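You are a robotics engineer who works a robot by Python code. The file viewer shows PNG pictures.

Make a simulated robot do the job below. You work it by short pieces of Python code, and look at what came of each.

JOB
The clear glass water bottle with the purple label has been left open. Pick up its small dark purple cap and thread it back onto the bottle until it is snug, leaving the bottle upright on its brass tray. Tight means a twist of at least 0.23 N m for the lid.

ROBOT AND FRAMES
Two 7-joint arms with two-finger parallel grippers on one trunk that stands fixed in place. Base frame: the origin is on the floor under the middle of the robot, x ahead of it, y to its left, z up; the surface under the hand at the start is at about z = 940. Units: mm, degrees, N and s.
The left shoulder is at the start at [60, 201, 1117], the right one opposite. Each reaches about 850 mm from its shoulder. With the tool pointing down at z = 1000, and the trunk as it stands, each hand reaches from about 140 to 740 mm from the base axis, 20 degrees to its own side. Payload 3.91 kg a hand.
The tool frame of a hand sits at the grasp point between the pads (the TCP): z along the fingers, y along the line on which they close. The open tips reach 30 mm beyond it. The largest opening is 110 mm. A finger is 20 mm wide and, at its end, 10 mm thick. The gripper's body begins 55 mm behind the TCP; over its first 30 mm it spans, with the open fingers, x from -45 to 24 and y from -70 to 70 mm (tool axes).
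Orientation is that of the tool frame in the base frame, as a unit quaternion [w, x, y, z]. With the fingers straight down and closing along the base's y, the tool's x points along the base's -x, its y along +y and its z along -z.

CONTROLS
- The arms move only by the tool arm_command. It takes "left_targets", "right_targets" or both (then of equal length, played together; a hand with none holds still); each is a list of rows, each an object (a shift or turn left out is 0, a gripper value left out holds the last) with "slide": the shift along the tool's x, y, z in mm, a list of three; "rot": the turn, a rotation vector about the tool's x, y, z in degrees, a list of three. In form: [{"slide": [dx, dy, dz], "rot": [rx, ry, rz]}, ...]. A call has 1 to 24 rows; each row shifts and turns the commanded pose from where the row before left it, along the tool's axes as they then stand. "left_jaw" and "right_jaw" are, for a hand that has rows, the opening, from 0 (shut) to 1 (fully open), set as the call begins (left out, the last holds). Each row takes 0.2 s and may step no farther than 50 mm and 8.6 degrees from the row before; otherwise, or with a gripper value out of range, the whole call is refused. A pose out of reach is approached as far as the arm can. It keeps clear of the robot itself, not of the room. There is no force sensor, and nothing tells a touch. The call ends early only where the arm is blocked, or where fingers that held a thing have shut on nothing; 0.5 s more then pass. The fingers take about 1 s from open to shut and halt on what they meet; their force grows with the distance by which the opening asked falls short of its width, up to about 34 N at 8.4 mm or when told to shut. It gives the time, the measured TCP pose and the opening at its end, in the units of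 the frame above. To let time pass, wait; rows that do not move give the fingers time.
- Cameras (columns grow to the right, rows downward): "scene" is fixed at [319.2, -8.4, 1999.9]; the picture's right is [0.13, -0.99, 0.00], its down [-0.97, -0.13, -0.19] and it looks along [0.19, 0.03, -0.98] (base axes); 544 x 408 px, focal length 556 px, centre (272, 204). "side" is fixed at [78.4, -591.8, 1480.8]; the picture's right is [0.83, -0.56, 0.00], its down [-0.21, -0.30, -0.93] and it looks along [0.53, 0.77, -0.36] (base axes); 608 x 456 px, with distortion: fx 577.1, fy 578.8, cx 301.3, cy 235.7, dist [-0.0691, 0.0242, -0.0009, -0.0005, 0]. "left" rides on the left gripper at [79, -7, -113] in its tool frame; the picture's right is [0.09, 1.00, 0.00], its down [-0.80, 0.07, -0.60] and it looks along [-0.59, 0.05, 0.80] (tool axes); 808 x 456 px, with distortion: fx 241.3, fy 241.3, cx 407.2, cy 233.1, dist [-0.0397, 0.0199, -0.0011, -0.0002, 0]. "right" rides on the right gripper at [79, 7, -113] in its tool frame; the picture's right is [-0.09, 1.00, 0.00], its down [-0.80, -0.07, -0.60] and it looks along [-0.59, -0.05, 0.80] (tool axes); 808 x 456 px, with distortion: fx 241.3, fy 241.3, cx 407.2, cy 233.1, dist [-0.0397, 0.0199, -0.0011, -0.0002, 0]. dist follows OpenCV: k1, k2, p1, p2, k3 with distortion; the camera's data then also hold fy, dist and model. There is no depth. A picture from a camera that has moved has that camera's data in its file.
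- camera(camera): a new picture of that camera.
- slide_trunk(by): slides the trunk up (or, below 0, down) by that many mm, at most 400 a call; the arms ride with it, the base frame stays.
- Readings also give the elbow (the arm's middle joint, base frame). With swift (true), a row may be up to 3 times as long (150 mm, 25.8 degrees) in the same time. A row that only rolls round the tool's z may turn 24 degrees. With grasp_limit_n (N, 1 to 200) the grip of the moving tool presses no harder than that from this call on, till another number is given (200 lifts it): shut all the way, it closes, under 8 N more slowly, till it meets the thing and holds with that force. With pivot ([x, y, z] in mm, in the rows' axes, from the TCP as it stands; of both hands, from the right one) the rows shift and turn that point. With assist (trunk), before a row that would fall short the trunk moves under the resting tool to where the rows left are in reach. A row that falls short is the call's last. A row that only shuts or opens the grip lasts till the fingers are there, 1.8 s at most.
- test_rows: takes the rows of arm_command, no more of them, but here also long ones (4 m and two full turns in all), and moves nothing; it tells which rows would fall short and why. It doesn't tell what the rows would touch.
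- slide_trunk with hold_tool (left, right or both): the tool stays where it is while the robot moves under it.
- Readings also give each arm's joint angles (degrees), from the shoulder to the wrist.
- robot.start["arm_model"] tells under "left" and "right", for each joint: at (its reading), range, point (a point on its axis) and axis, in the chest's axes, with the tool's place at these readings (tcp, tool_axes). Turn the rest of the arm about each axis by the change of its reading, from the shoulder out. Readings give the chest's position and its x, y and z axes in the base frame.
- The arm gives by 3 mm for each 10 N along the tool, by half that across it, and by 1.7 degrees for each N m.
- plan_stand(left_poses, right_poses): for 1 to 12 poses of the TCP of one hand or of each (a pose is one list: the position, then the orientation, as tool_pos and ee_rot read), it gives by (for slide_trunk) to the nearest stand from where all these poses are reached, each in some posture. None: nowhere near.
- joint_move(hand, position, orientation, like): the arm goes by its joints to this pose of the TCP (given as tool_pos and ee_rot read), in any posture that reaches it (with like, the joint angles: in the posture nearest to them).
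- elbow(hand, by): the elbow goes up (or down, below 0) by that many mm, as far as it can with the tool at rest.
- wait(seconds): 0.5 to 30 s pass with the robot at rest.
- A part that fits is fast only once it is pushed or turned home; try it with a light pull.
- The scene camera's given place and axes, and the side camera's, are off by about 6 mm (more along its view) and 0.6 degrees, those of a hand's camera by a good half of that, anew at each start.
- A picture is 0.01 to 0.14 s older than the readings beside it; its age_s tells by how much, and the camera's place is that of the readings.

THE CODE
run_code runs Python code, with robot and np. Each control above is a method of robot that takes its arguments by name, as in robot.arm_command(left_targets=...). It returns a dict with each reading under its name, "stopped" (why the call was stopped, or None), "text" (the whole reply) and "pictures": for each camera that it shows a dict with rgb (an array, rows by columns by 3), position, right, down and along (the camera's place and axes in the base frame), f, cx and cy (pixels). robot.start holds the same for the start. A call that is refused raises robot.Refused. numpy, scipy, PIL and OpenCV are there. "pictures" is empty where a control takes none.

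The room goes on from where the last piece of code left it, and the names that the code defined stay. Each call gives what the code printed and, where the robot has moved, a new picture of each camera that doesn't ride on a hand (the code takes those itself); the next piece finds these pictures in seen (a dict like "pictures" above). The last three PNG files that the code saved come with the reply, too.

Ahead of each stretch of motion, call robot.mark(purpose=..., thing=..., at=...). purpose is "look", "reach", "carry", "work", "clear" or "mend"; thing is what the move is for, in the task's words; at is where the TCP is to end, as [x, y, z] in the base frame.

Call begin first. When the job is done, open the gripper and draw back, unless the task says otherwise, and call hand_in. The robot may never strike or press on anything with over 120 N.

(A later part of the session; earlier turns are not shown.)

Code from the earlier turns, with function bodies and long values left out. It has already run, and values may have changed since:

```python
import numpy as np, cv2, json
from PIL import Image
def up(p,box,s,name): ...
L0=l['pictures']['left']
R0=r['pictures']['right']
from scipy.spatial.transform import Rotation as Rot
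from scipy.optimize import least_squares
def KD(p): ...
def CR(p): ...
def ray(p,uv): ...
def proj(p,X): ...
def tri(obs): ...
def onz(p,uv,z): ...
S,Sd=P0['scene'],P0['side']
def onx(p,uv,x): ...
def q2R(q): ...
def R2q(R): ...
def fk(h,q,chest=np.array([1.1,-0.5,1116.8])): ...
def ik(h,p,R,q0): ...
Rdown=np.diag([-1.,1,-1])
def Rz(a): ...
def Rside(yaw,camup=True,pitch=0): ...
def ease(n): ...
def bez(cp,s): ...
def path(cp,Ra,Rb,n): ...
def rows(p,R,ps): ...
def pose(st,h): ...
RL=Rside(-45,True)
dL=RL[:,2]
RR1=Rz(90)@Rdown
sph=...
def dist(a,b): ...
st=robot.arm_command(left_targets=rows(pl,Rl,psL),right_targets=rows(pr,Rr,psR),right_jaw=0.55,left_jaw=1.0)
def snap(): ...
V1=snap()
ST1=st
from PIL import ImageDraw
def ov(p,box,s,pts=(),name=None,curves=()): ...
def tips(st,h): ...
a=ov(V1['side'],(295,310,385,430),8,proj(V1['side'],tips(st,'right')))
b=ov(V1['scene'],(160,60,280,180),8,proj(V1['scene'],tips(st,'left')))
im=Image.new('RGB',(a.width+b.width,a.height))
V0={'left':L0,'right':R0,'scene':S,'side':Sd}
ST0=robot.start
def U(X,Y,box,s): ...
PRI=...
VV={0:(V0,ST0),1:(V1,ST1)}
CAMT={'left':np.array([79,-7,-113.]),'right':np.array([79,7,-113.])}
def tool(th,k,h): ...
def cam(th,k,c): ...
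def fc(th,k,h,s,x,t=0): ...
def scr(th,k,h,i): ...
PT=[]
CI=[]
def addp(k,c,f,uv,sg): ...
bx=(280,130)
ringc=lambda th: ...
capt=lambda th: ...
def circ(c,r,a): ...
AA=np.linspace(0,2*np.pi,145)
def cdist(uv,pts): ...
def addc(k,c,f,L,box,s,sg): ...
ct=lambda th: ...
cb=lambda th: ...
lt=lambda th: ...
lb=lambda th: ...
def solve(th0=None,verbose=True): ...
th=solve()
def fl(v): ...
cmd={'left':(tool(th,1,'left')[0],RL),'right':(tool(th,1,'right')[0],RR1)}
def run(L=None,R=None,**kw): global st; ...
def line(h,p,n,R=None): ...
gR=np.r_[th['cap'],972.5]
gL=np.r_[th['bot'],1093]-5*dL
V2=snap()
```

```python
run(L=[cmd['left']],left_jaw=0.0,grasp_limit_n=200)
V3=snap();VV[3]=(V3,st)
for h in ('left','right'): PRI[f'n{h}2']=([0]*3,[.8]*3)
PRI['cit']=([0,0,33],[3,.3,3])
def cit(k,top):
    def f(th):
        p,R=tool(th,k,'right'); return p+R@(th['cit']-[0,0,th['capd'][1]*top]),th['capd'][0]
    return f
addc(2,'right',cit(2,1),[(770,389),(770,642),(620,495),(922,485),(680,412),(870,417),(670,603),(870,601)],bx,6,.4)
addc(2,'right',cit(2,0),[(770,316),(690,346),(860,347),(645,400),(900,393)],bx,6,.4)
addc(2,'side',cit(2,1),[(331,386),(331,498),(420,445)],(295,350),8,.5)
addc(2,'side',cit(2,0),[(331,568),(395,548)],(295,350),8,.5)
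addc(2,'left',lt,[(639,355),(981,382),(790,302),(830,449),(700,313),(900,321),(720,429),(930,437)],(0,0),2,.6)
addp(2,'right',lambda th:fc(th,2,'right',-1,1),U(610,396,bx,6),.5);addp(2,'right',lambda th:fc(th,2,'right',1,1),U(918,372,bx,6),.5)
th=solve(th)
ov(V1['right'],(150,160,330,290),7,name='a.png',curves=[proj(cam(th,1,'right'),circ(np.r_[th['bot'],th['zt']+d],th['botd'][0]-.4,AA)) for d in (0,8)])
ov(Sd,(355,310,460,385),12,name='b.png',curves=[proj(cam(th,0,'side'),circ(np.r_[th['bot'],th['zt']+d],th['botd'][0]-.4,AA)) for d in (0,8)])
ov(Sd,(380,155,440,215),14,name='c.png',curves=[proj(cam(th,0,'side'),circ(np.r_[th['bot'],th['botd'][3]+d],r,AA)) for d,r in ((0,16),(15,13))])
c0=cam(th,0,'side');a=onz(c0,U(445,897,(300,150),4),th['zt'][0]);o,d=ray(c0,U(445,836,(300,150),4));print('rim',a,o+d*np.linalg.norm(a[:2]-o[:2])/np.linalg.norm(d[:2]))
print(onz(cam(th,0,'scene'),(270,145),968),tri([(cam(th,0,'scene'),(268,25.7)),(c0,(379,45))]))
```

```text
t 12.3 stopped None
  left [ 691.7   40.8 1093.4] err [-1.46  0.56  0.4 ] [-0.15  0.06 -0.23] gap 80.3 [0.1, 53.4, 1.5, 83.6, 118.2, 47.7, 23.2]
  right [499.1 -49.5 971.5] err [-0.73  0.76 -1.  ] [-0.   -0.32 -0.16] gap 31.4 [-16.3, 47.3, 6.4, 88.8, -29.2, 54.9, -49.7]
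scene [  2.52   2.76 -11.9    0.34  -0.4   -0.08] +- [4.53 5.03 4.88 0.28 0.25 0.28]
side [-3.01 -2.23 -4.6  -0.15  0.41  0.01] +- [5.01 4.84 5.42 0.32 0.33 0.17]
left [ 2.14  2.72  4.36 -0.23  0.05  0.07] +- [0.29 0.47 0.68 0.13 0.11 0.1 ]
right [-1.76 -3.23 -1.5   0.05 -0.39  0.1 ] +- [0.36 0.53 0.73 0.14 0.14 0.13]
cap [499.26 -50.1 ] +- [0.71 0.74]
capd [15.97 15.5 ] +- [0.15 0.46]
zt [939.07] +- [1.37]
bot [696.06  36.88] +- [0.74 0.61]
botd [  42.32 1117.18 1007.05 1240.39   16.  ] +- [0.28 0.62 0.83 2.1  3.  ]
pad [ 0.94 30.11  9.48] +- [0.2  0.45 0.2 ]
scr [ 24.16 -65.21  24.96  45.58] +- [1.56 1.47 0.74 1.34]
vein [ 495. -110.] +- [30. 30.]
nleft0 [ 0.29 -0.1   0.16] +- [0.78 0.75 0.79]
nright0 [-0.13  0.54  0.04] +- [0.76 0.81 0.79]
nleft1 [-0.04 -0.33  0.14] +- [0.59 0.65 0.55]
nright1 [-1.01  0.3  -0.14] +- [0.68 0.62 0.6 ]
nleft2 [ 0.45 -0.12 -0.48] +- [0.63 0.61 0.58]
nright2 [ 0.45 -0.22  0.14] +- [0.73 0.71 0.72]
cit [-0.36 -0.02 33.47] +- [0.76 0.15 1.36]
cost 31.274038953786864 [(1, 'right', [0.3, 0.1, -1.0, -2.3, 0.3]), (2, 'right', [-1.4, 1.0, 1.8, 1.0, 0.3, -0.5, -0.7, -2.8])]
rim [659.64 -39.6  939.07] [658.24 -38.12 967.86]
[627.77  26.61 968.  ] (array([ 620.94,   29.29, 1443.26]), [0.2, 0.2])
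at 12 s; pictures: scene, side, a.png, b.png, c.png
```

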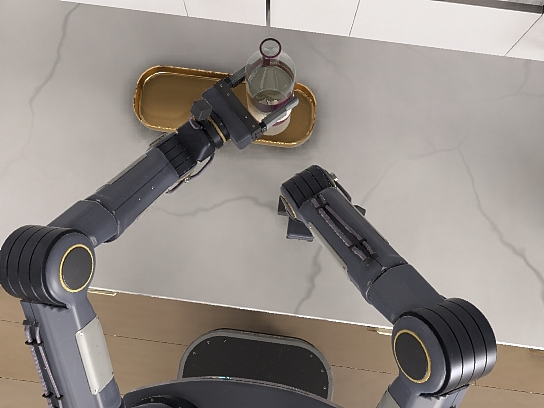

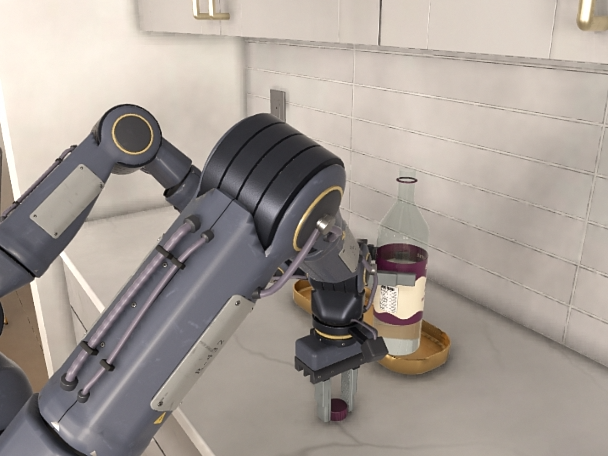

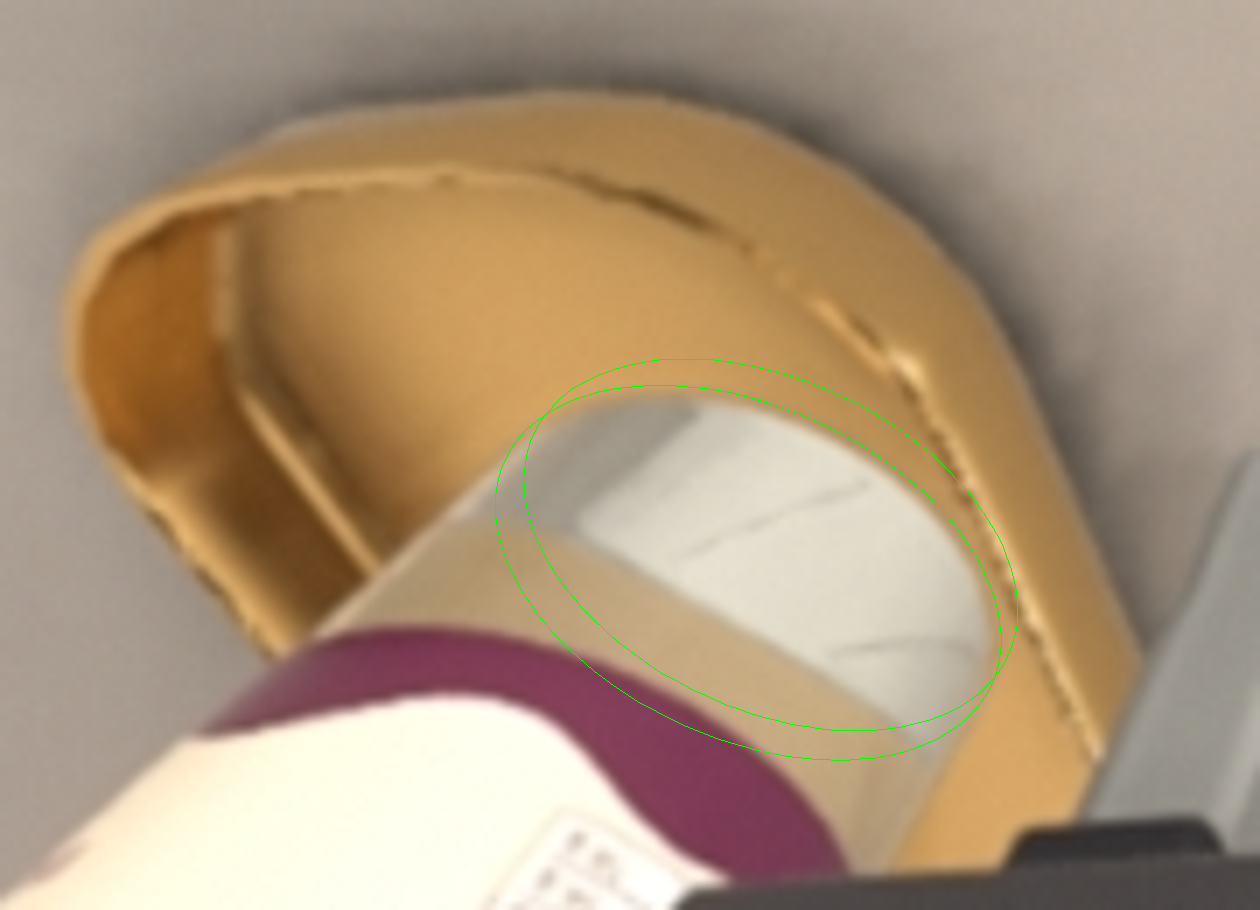

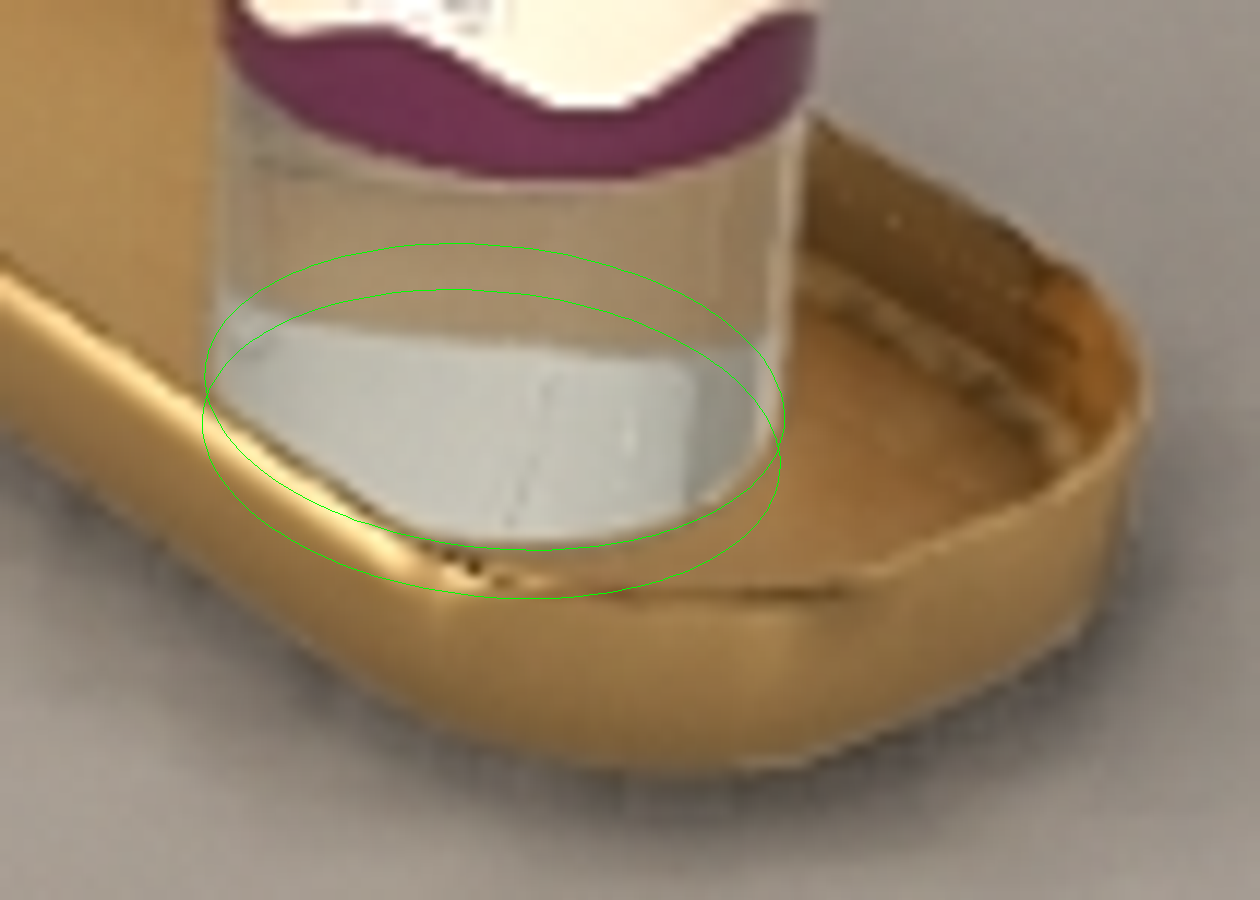

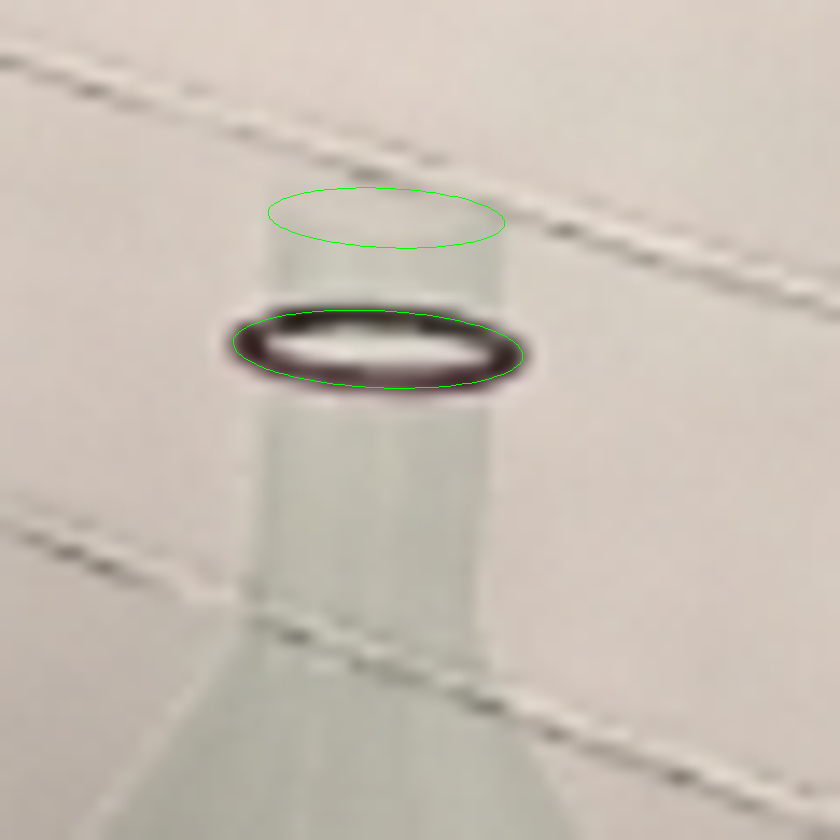

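```python
def sm(x): x=np.clip(x,0,1); return x*x*(3-2*x)
WB=np.array([470,10.]); wL=np.r_[WB,1086]-5*dL
def hop(a,b,zt,n):
    out=[]
    for s in np.linspace(0,1,n+1)[1:]:
        p=a+(b-a)*sm((s-.13)/.74); p[2]=a[2]+(zt-a[2])*sm(s/.3)+(b[2]-zt)*sm((s-.66)/.34); out.append((p,RL))
    return out
psL=hop(gL,wL,1143,24)
hR=np.array([470,-55,1298.])
psR=[(bez([gR,[495,-85,1150],[475,-85,1290],hR],1-(1-s)**1.6),Rz(90+45*s)@Rdown) for s in ease(24)]
def bdist(a,b):
    c0=a[0]+5*dL; bs=[(c0+[0,0,z],r) for z,r in ((-130,46),(-90,46),(-50,46),(0,46),(50,46),(90,35),(125,18),(150,18))]
    return min(np.linalg.norm(c-b[0]-b[1]@np.array(e))-r-s for c,r in bs for e,s in [([0,0,15],35),([0,0,-25],40)]+sph[4:])
print([round(dist(a,b)) for a,b in zip(psL,psR)]);print([round(bdist(a,b)) for a,b in zip(psL,psR)])
rl,rr=rows(*cmd['left'],psL),rows(*cmd['right'],psR)
print(max(np.linalg.norm(r['slide']) for r in rl),max(np.linalg.norm(r['slide']) for r in rr))
print(robot.test_rows(left_targets=rl,right_targets=rr)['text'])
ex=psR[3::4]+[(np.r_[WB,1294],Rz(205)@Rdown),(np.r_[WB,1275],Rz(205)@Rdown)]+[(np.r_[WB,1272],Rz(205-a)@Rdown) for a in (80,160,240,320)]
print(robot.test_rows(right_targets=rows(*cmd['right'],ex))['text'])
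```

```text
[33, 34, 35, 38, 41, 48, 59, 52, 48, 48, 53, 60, 69, 78, 88, 96, 107, 119, 129, 139, 145, 148, 150, 151]
[80, 82, 83, 84, 83, 78, 73, 71, 67, 63, 52, 43, 36, 31, 28, 28, 23, 20, 16, 16, 19, 23, 26, 27]
19.19768961913628 35.3491718171307
every row is in reach
every row is in reach
at 12 s; pictures: scene, side
```

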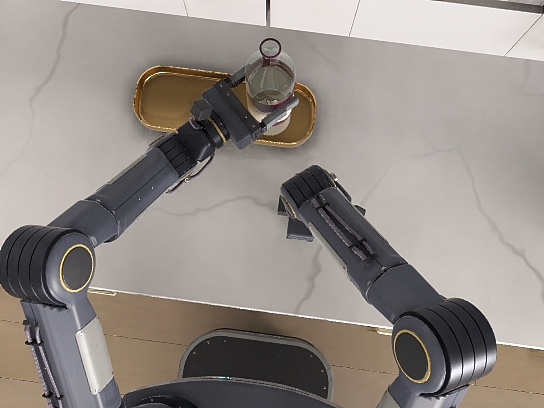

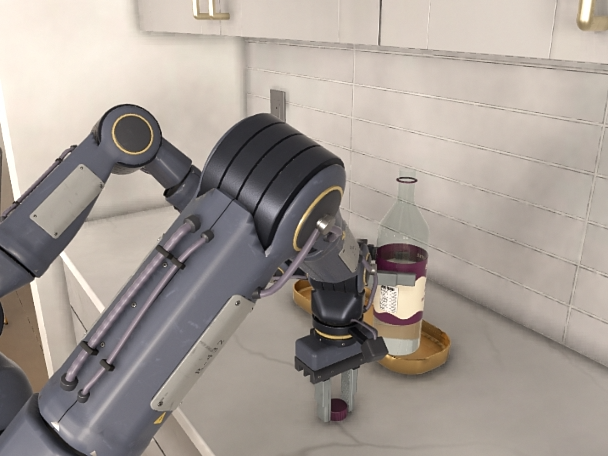

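```python
robot.mark(purpose='carry',thing='glass water bottle',at=fl(wL))
run(L=line('left',gL+[-5,0,48],6),R=line('right',gR+[-3,-15,100],6,Rz(100)@Rdown))
V4=snap();VV[4]=(V4,st)
Image.fromarray(np.vstack([V3['left']['rgb'],V4['left']['rgb']])).save('a.png');up(V4['right'],(280,130,540,280),4,'b.png')
```

```text
t 14.1 stopped None
  left [ 686.8   39.5 1139.1] err [-1.36 -0.74 -1.9 ] [ 0.22 -0.09 -0.15] gap 80.3 [-1.4, 47.4, 2.3, 85.1, 116.3, 43.9, 27.2]
  right [ 497.9  -64.7 1074.2] err [1.07 0.56 1.7 ] [ 0.09 -0.07 -0.02] gap 31.4 [-15.5, 37.6, 11.5, 84.3, -26.9, 69.6, -63.0]
at 14 s; pictures: scene, side, a.png, b.png
```

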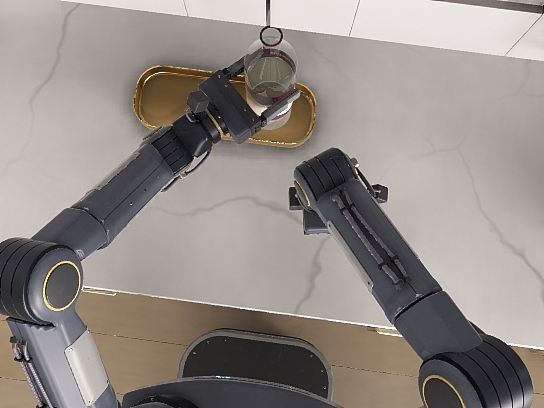

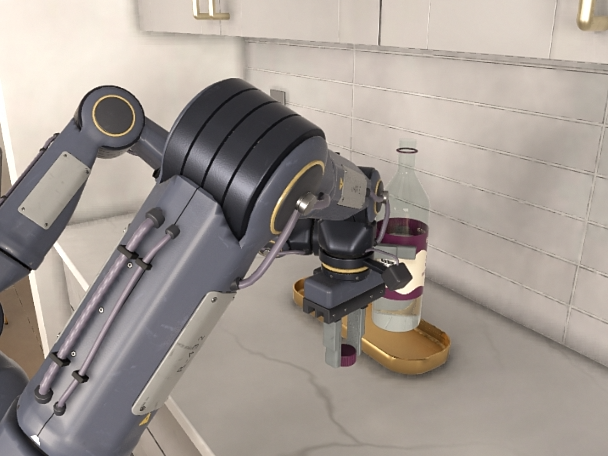

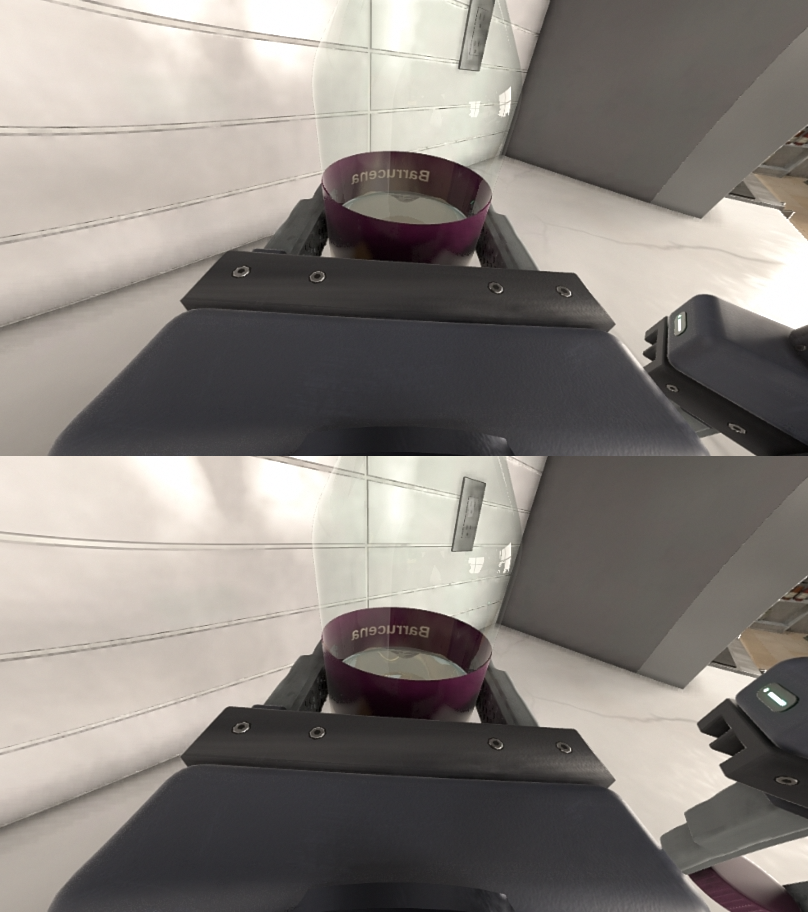

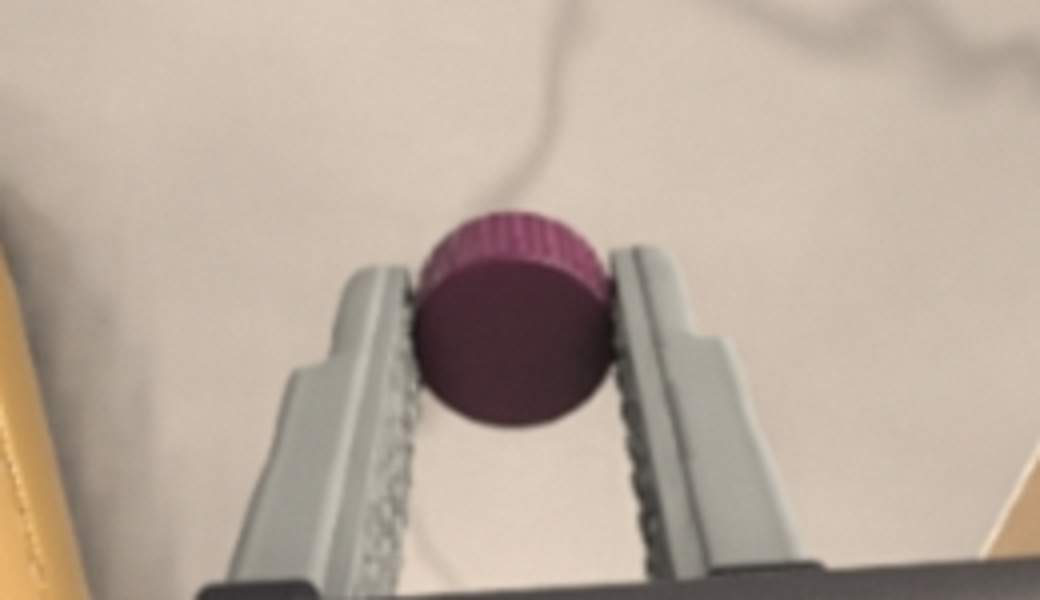

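```python
a=cmd['left'][0];n=18;psL=[]
for s in np.linspace(0,1,n+1)[1:]:
    p=a+(wL-a)*sm(s/.85);p[2]=a[2]+(wL[2]-a[2])*sm((s-.5)/.5);psL.append((p,RL))
psR=[(bez([cmd['right'][0],[490,-100,1200],[475,-100,1298],hR],1-(1-s)**1.4),Rz(100+40*s)@Rdown) for s in ease(n)]
c1,c2=min(dist(a,b) for a,b in zip(psL,psR)),min(bdist(a,b) for a,b in zip(psL,psR));print(c1,c2)
assert c1>15 and c2>15
run(L=psL,R=psR)
V5=snap();VV[5]=(V5,st)
up(V5['left'],(0,0,808,456),1,'a.png');up(V5['right'],(0,0,808,456),2,'b.png')
```

```text
39.97721764168301 22.80855066637413
t 18.1 stopped None
  left [ 463.8   15.  1088. ] err [-2.66  1.46  2.  ] [-0.06 -0.15 -0.23] gap 80.3 [-6.0, 37.7, 0.7, 132.6, 141.3, 68.2, -8.7]
  right [ 469.8  -53.1 1297.3] err [-0.2  1.9 -0.7] [0.   0.   0.01] gap 31.4 [-22.6, 32.9, 22.2, 53.4, -27.9, 108.0, -103.0]
at 18 s; pictures: scene, side, a.png, b.png
```

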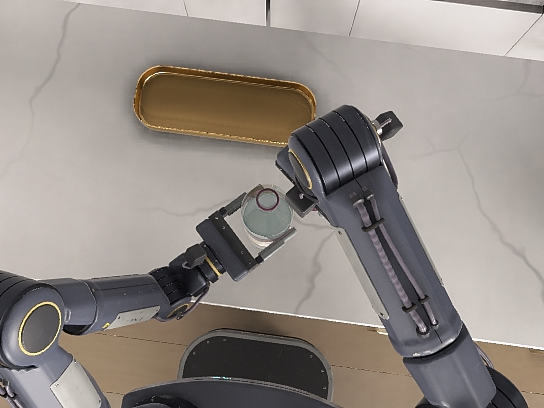

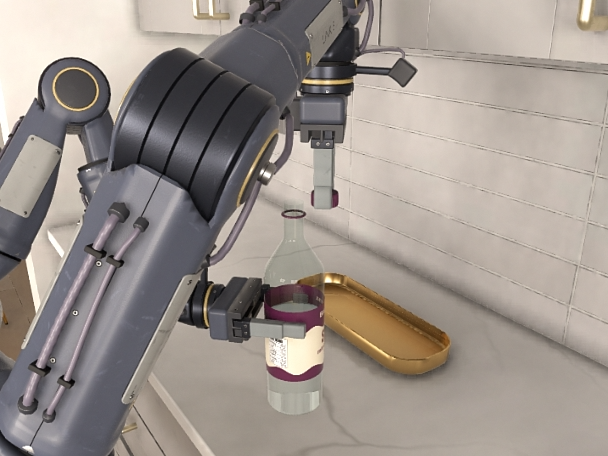

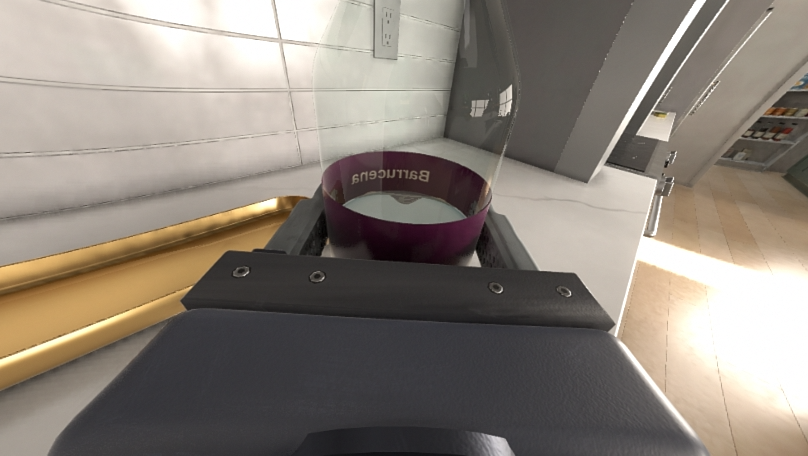

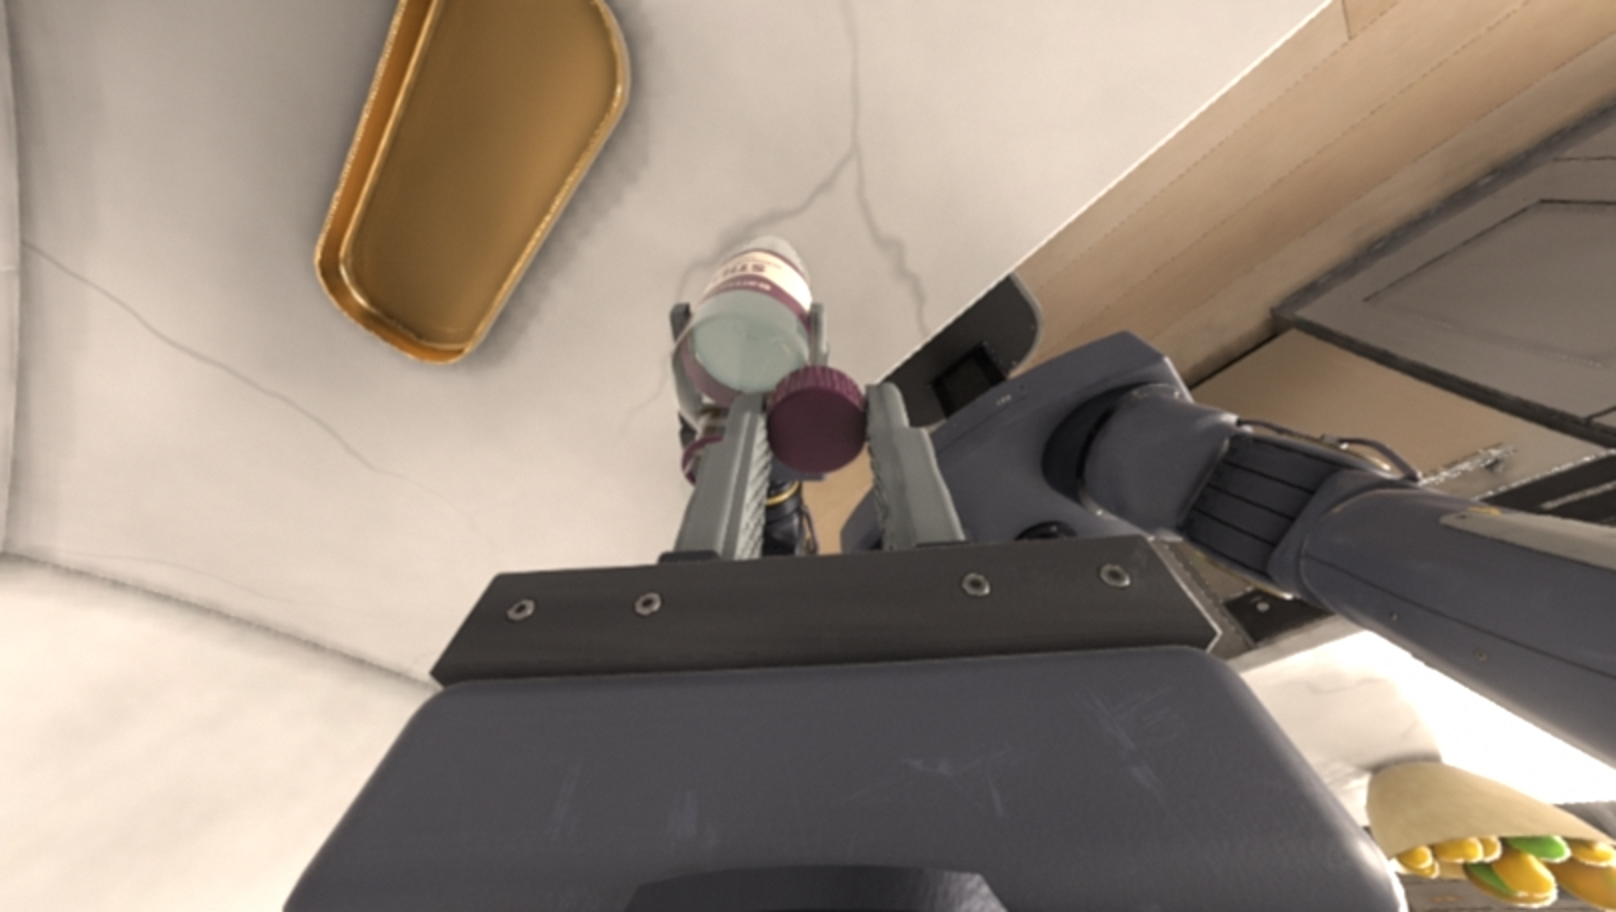

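```python
for h in ('left','right'): PRI[f'n{h}5']=([0]*3,[.8]*3)
PRI['w']=([468,11,1235],[5,5,5]);th['w']=np.array([468,11,1235.])
rg=lambda th:(th['w'],16)
ov(V5['side'],(270,180,350,235),16,name='a.png',curves=[proj(cam(th,5,'side'),circ(*f(th),AA)) for f in (rg,cit(5,0),cit(5,1))])
ov(V5['scene'],(240,175,300,235),16,name='b.png',curves=[proj(cam(th,5,'scene'),circ(*f(th),AA)) for f in (rg,)])
ov(V5['right'],(320,160,460,260),10,name='c.png',curves=[proj(cam(th,5,'right'),circ(*f(th),AA)) for f in (rg,cit(5,0),cit(5,1))])
print(st['text'])
```

```text
t: 18.1
left_tool_pos: [463.8, 15.0, 1088.0]
left_ee_rot: [0.272, 0.652, -0.272, 0.654]
left_finger_gap: 80.3
left_joint angles: [-6.0, 37.7, 0.7, 132.6, 141.3, 68.2, -8.7]
left_elbow: [263.5, 270.4, 1375.1]
right_tool_pos: [469.8, -53.1, 1297.3]
right_ee_rot: [0.0, 0.94, -0.342, 0.0]
right_finger_gap: 31.4
right_joint angles: [-22.6, 32.9, 22.2, 53.4, -27.9, 108.0, -103.0]
right_elbow: [230.9, -230.8, 1408.9]
left joints allow a turn about the tool's z of: [220.0, -240.0]
right joints allow a turn about the tool's z of: [300.0, -70.0]
trunk travel left (down, up): [-561.0, 29.0]
chest position: [2.9, 0.4, 1116.5]
chest axes: [[1.0, 0.0001, -0.0019], [-0.0001, 1.0, -0.0004], [0.0019, 0.0004, 1.0]]
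at 18 s; pictures: a.png, b.png, c.png
```

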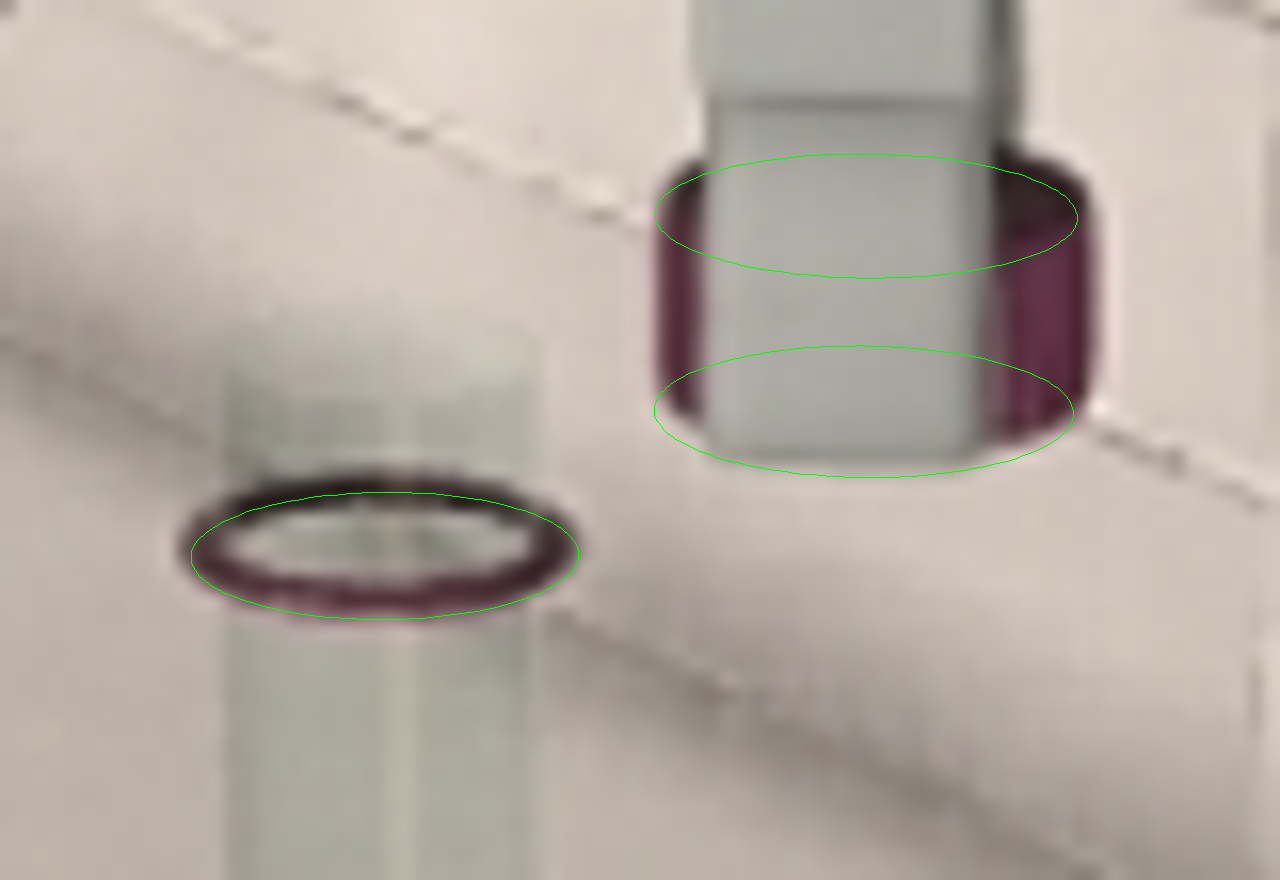

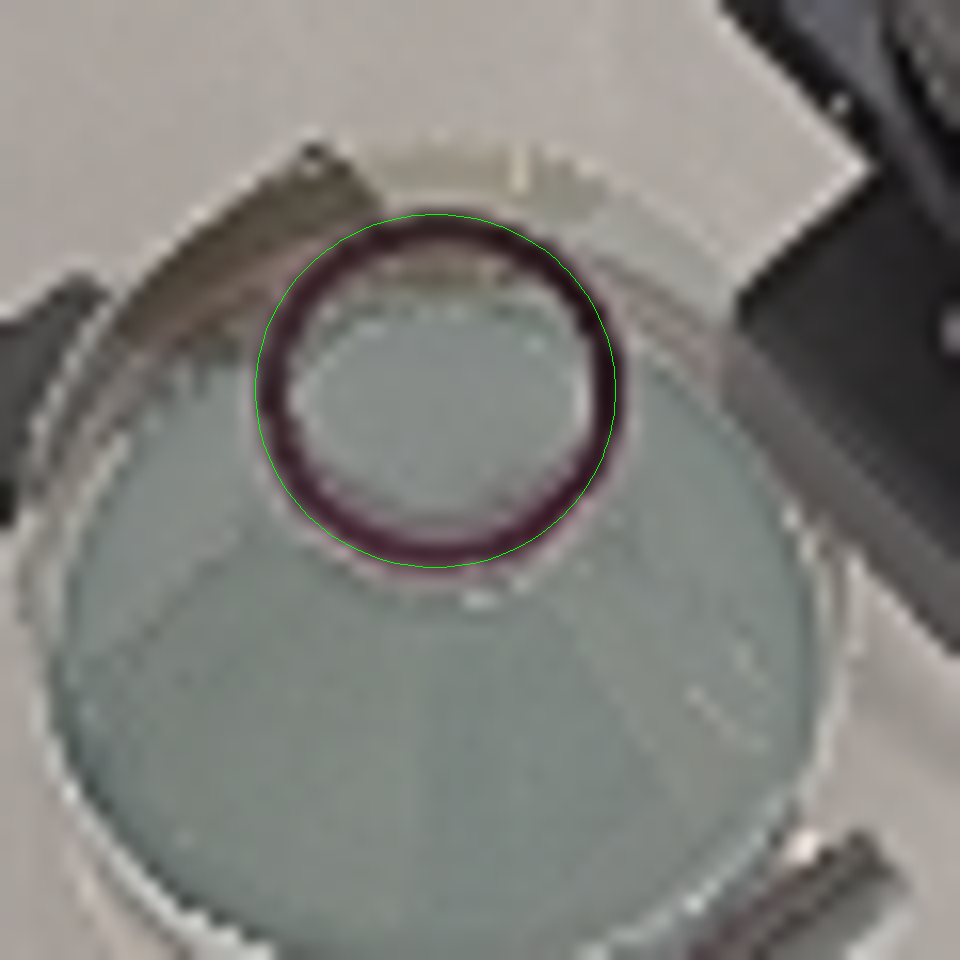

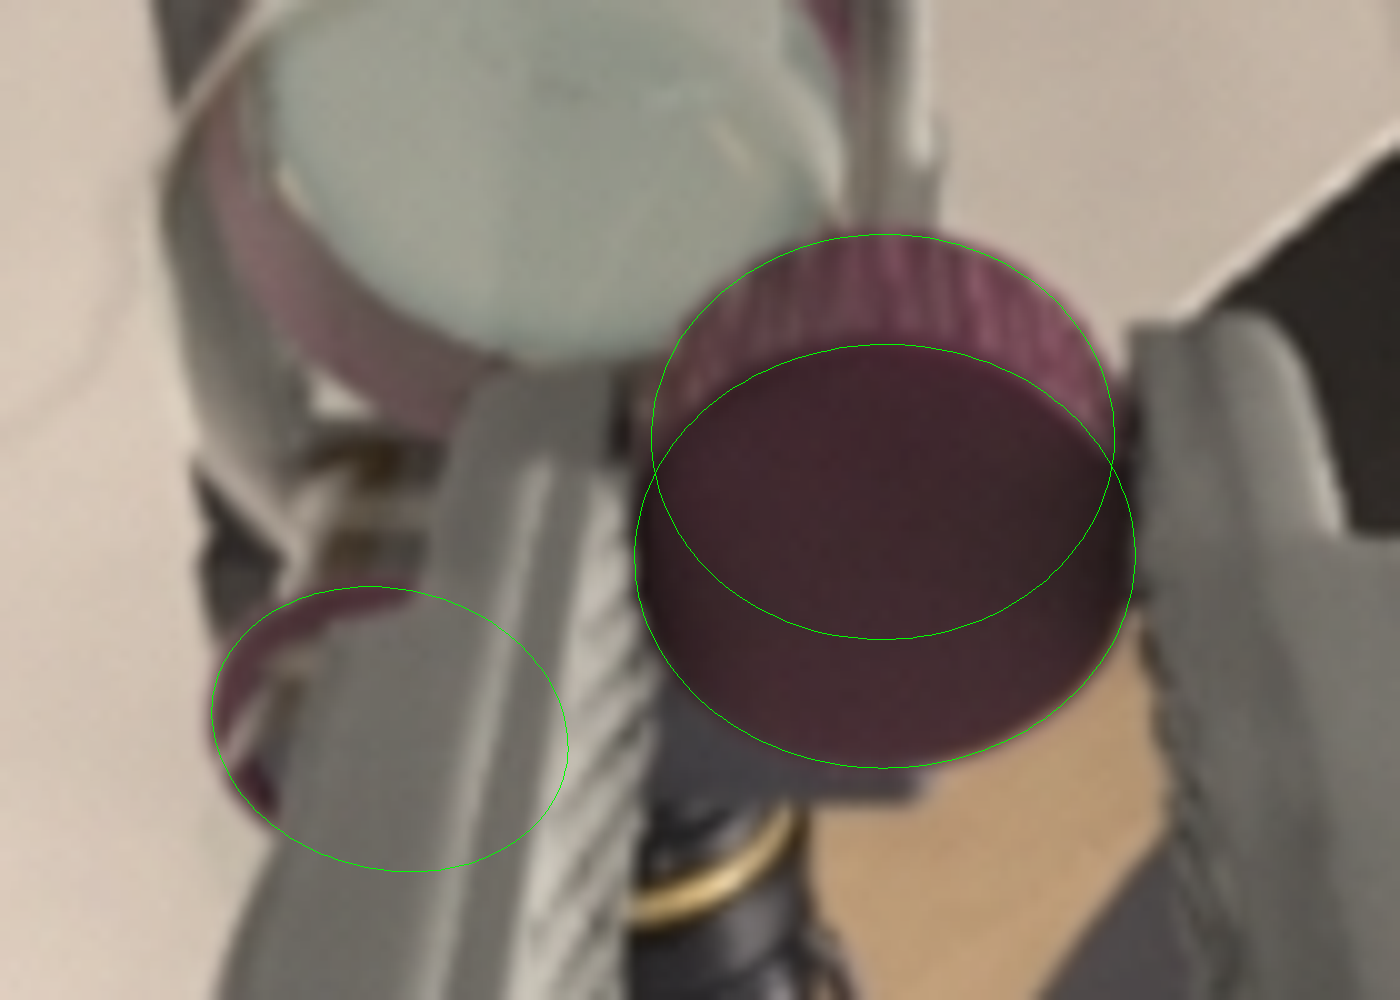

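```python
addp(5,'side',lambda th:th['w'],U(381,545,(270,180),16),.25)
addp(5,'scene',lambda th:th['w'],U(441,390,(240,175),16),.25)
addc(5,'right',rg,[(213,712),(370,587),(275,612),(245,803)],(320,160),10,.6)
addp(5,'side',lambda th:cit(5,.5)(th)[0],U(876,296,(270,180),16),np.array([.3,.5]))
th=solve(th,False);print(th['w'],th['cit'],th['capd'],th['nright5'],tool(th,5,'right')[0]-cmd['right'][0])
offR=tool(th,5,'right')[0]-cmd['right'][0]
YW=203
hov=np.r_[th['w'][:2],th['w'][2]+15+th['cit'][2]+7]-Rz(YW)@Rdown@np.r_[th['cit'][:2],0]-offR*0.7
print(hov)
robot.mark(purpose='carry',thing='dark purple cap',at=fl(hov))
psR=[(bez([cmd['right'][0],hov+[0,-5,9],hov],s),Rz(140+(YW-140)*s)@Rdown) for s in ease(10)]
run(R=psR)
V6=snap();VV[6]=(V6,st)
ov(V6['side'],(260,165,340,235),14,name='a.png')
ov(V6['right'],(340,140,480,250),10,name='b.png',curves=[proj(cam(th,6,'right'),circ(*f(th),AA)) for f in (rg,cit(6,0),cit(6,1))])
print(st['text'])
```

```text
[ 467.83   11.01 1235.12] [ 0.    0.   32.83] [15.9  15.45] [ 0.03 -0.19  0.08] [0.16 1.53 0.08]
[ 467.71    9.94 1289.89]
t 20.6 stopped None
  left [ 463.7   15.4 1087.9] err [-2.76  1.86  1.9 ] [-0.3  -0.31 -0.26] gap 80.3 [-5.9, 37.7, 0.7, 132.6, 141.2, 68.4, -8.7]
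  right [ 468.1   10.1 1289.7] err [ 0.39  0.16 -0.19] [0.22 0.05 0.32] gap 31.4 [-25.1, 41.2, 32.9, 47.8, -35.0, 110.2, -157.5]
t: 20.6
left_tool_pos: [463.7, 15.4, 1087.9]
left_ee_rot: [0.273, 0.65, -0.271, 0.655]
left_finger_gap: 80.3
left_joint angles: [-5.9, 37.7, 0.7, 132.6, 141.2, 68.4, -8.7]
left_elbow: [264.6, 273.3, 1374.8]
right_tool_pos: [468.1, 10.1, 1289.7]
right_ee_rot: [-0.002, 0.979, 0.202, 0.0]
right_finger_gap: 31.4
right_joint angles: [-25.1, 41.2, 32.9, 47.8, -35.0, 110.2, -157.5]
right_elbow: [263.9, -201.2, 1385.7]
right joints allow a turn about the tool's z of: [350.0, -20.0]
trunk travel left (down, up): [-561.0, 29.0]
chest position: [3.1, 0.4, 1116.2]
chest axes: [[1.0, 0.0, -0.0021], [0.0, 1.0, -0.0005], [0.0021, 0.0005, 1.0]]
at 21 s; pictures: scene, side, a.png, b.png
```

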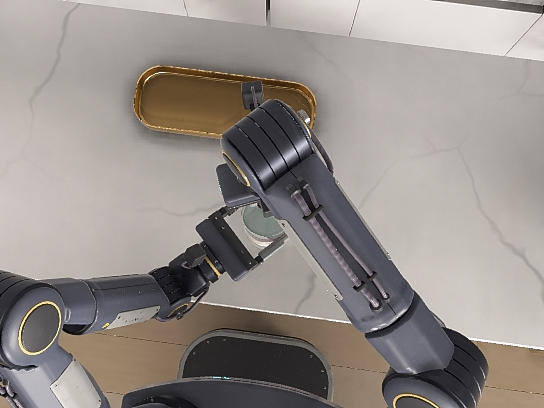

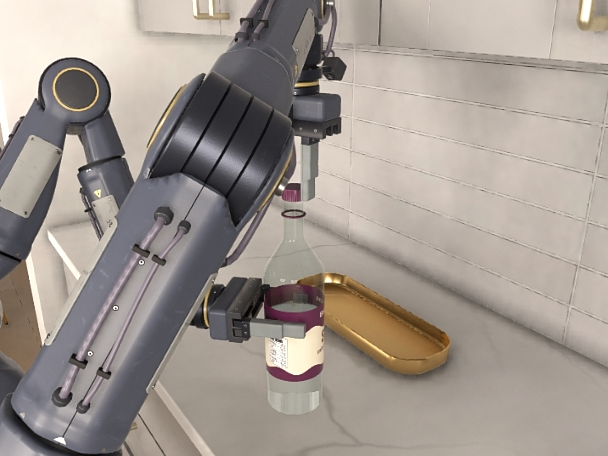

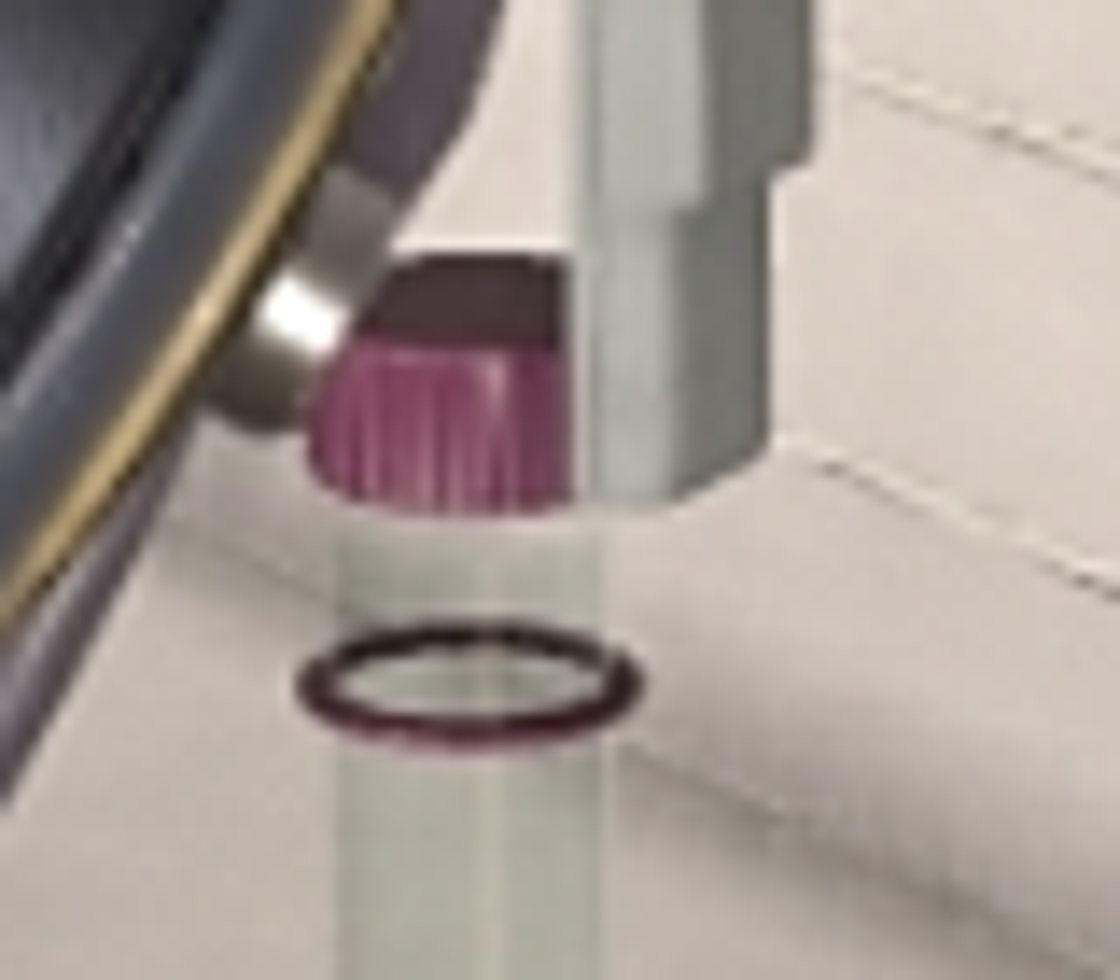

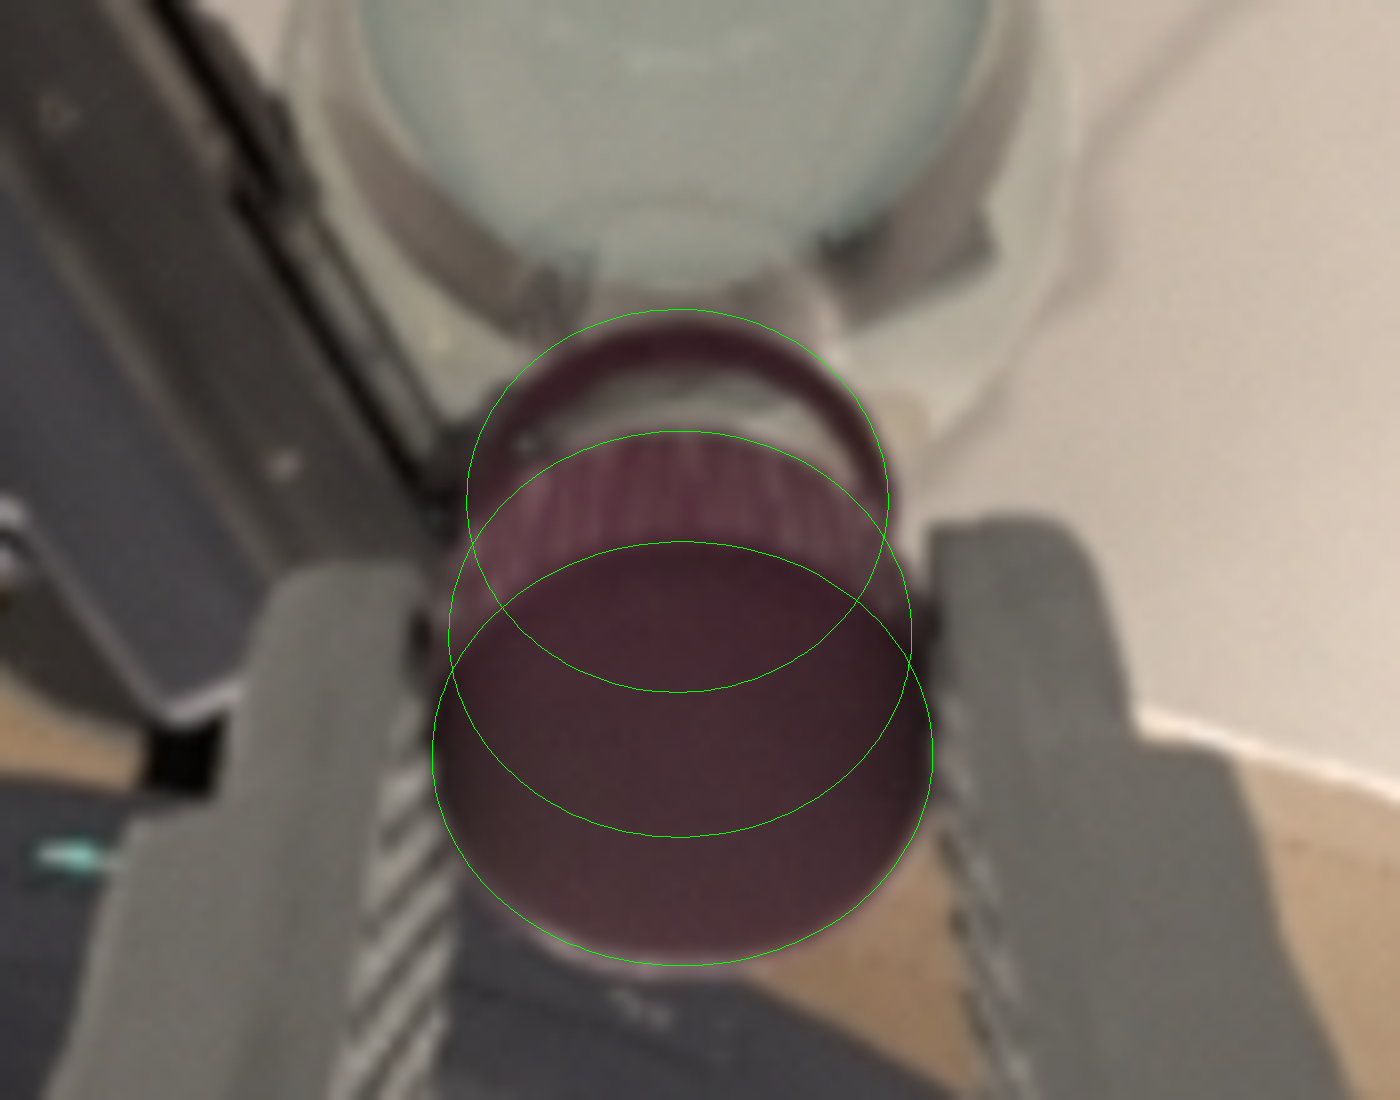

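```python
PRI['nright6']=([0]*3,[.8]*3)
addp(6,'side',lambda th:th['w'],U(470,685,(260,165),14),.25)
addc(6,'right',rg,[(680,321),(893,505),(810,362),(550,365),(868,425),(495,425)],(340,140),10,.4)
addc(6,'side',cit(6,0),[(470,518),(303,452),(380,506),(560,507)],(260,165),14,.4)
addc(6,'side',cit(6,1),[(470,250),(470,352)],(260,165),14,.5)
th=solve(th,False);cb6=cit(6,0)(th)[0];print(th['w'],cb6,th['cit'])
dxy=th['w'][:2]-cb6[:2];print(dxy);assert np.linalg.norm(dxy)<3
seat=np.r_[hov[:2]+dxy,hov[2]-(cb6[2]-th['w'][2]-3)];print(seat)
robot.mark(purpose='carry',thing='dark purple cap',at=fl(seat))
psR=[(np.r_[hov[:2]+dxy*min(1,s*5),hov[2]+(seat[2]-hov[2])*s],Rz(YW)@Rdown) for s in ease(7)]
run(R=psR)
V7=snap();VV[7]=(V7,st)
ov(V7['side'],(260,165,340,235),14,name='a.png')
ov(V7['right'],(340,140,480,250),8,name='b.png',curves=[proj(cam(th,7,'right'),circ(*f(th),AA)) for f in (cit(7,0),cit(7,1))])
```

```text
[ 467.47   10.67 1235.16] [ 468.69   11.36 1256.67] [ 0.09 -0.   32.7 ]
[-1.22 -0.7 ]
[ 466.5     9.25 1271.39]
t 22.4 stopped None
  left [ 463.6   15.4 1087.9] err [-2.86  1.86  1.9 ] [-0.27 -0.24  0.07] gap 80.3 [-5.9, 37.8, 0.7, 132.6, 141.2, 68.4, -8.6]
  right [ 465.1   10.7 1275.9] err [-1.4   1.45  4.51] [ 0.14 -0.09  0.2 ] gap 31.4 [-23.5, 40.2, 33.1, 52.3, -34.3, 106.9, -156.4]
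at 22 s; pictures: scene, side, a.png, b.png
```

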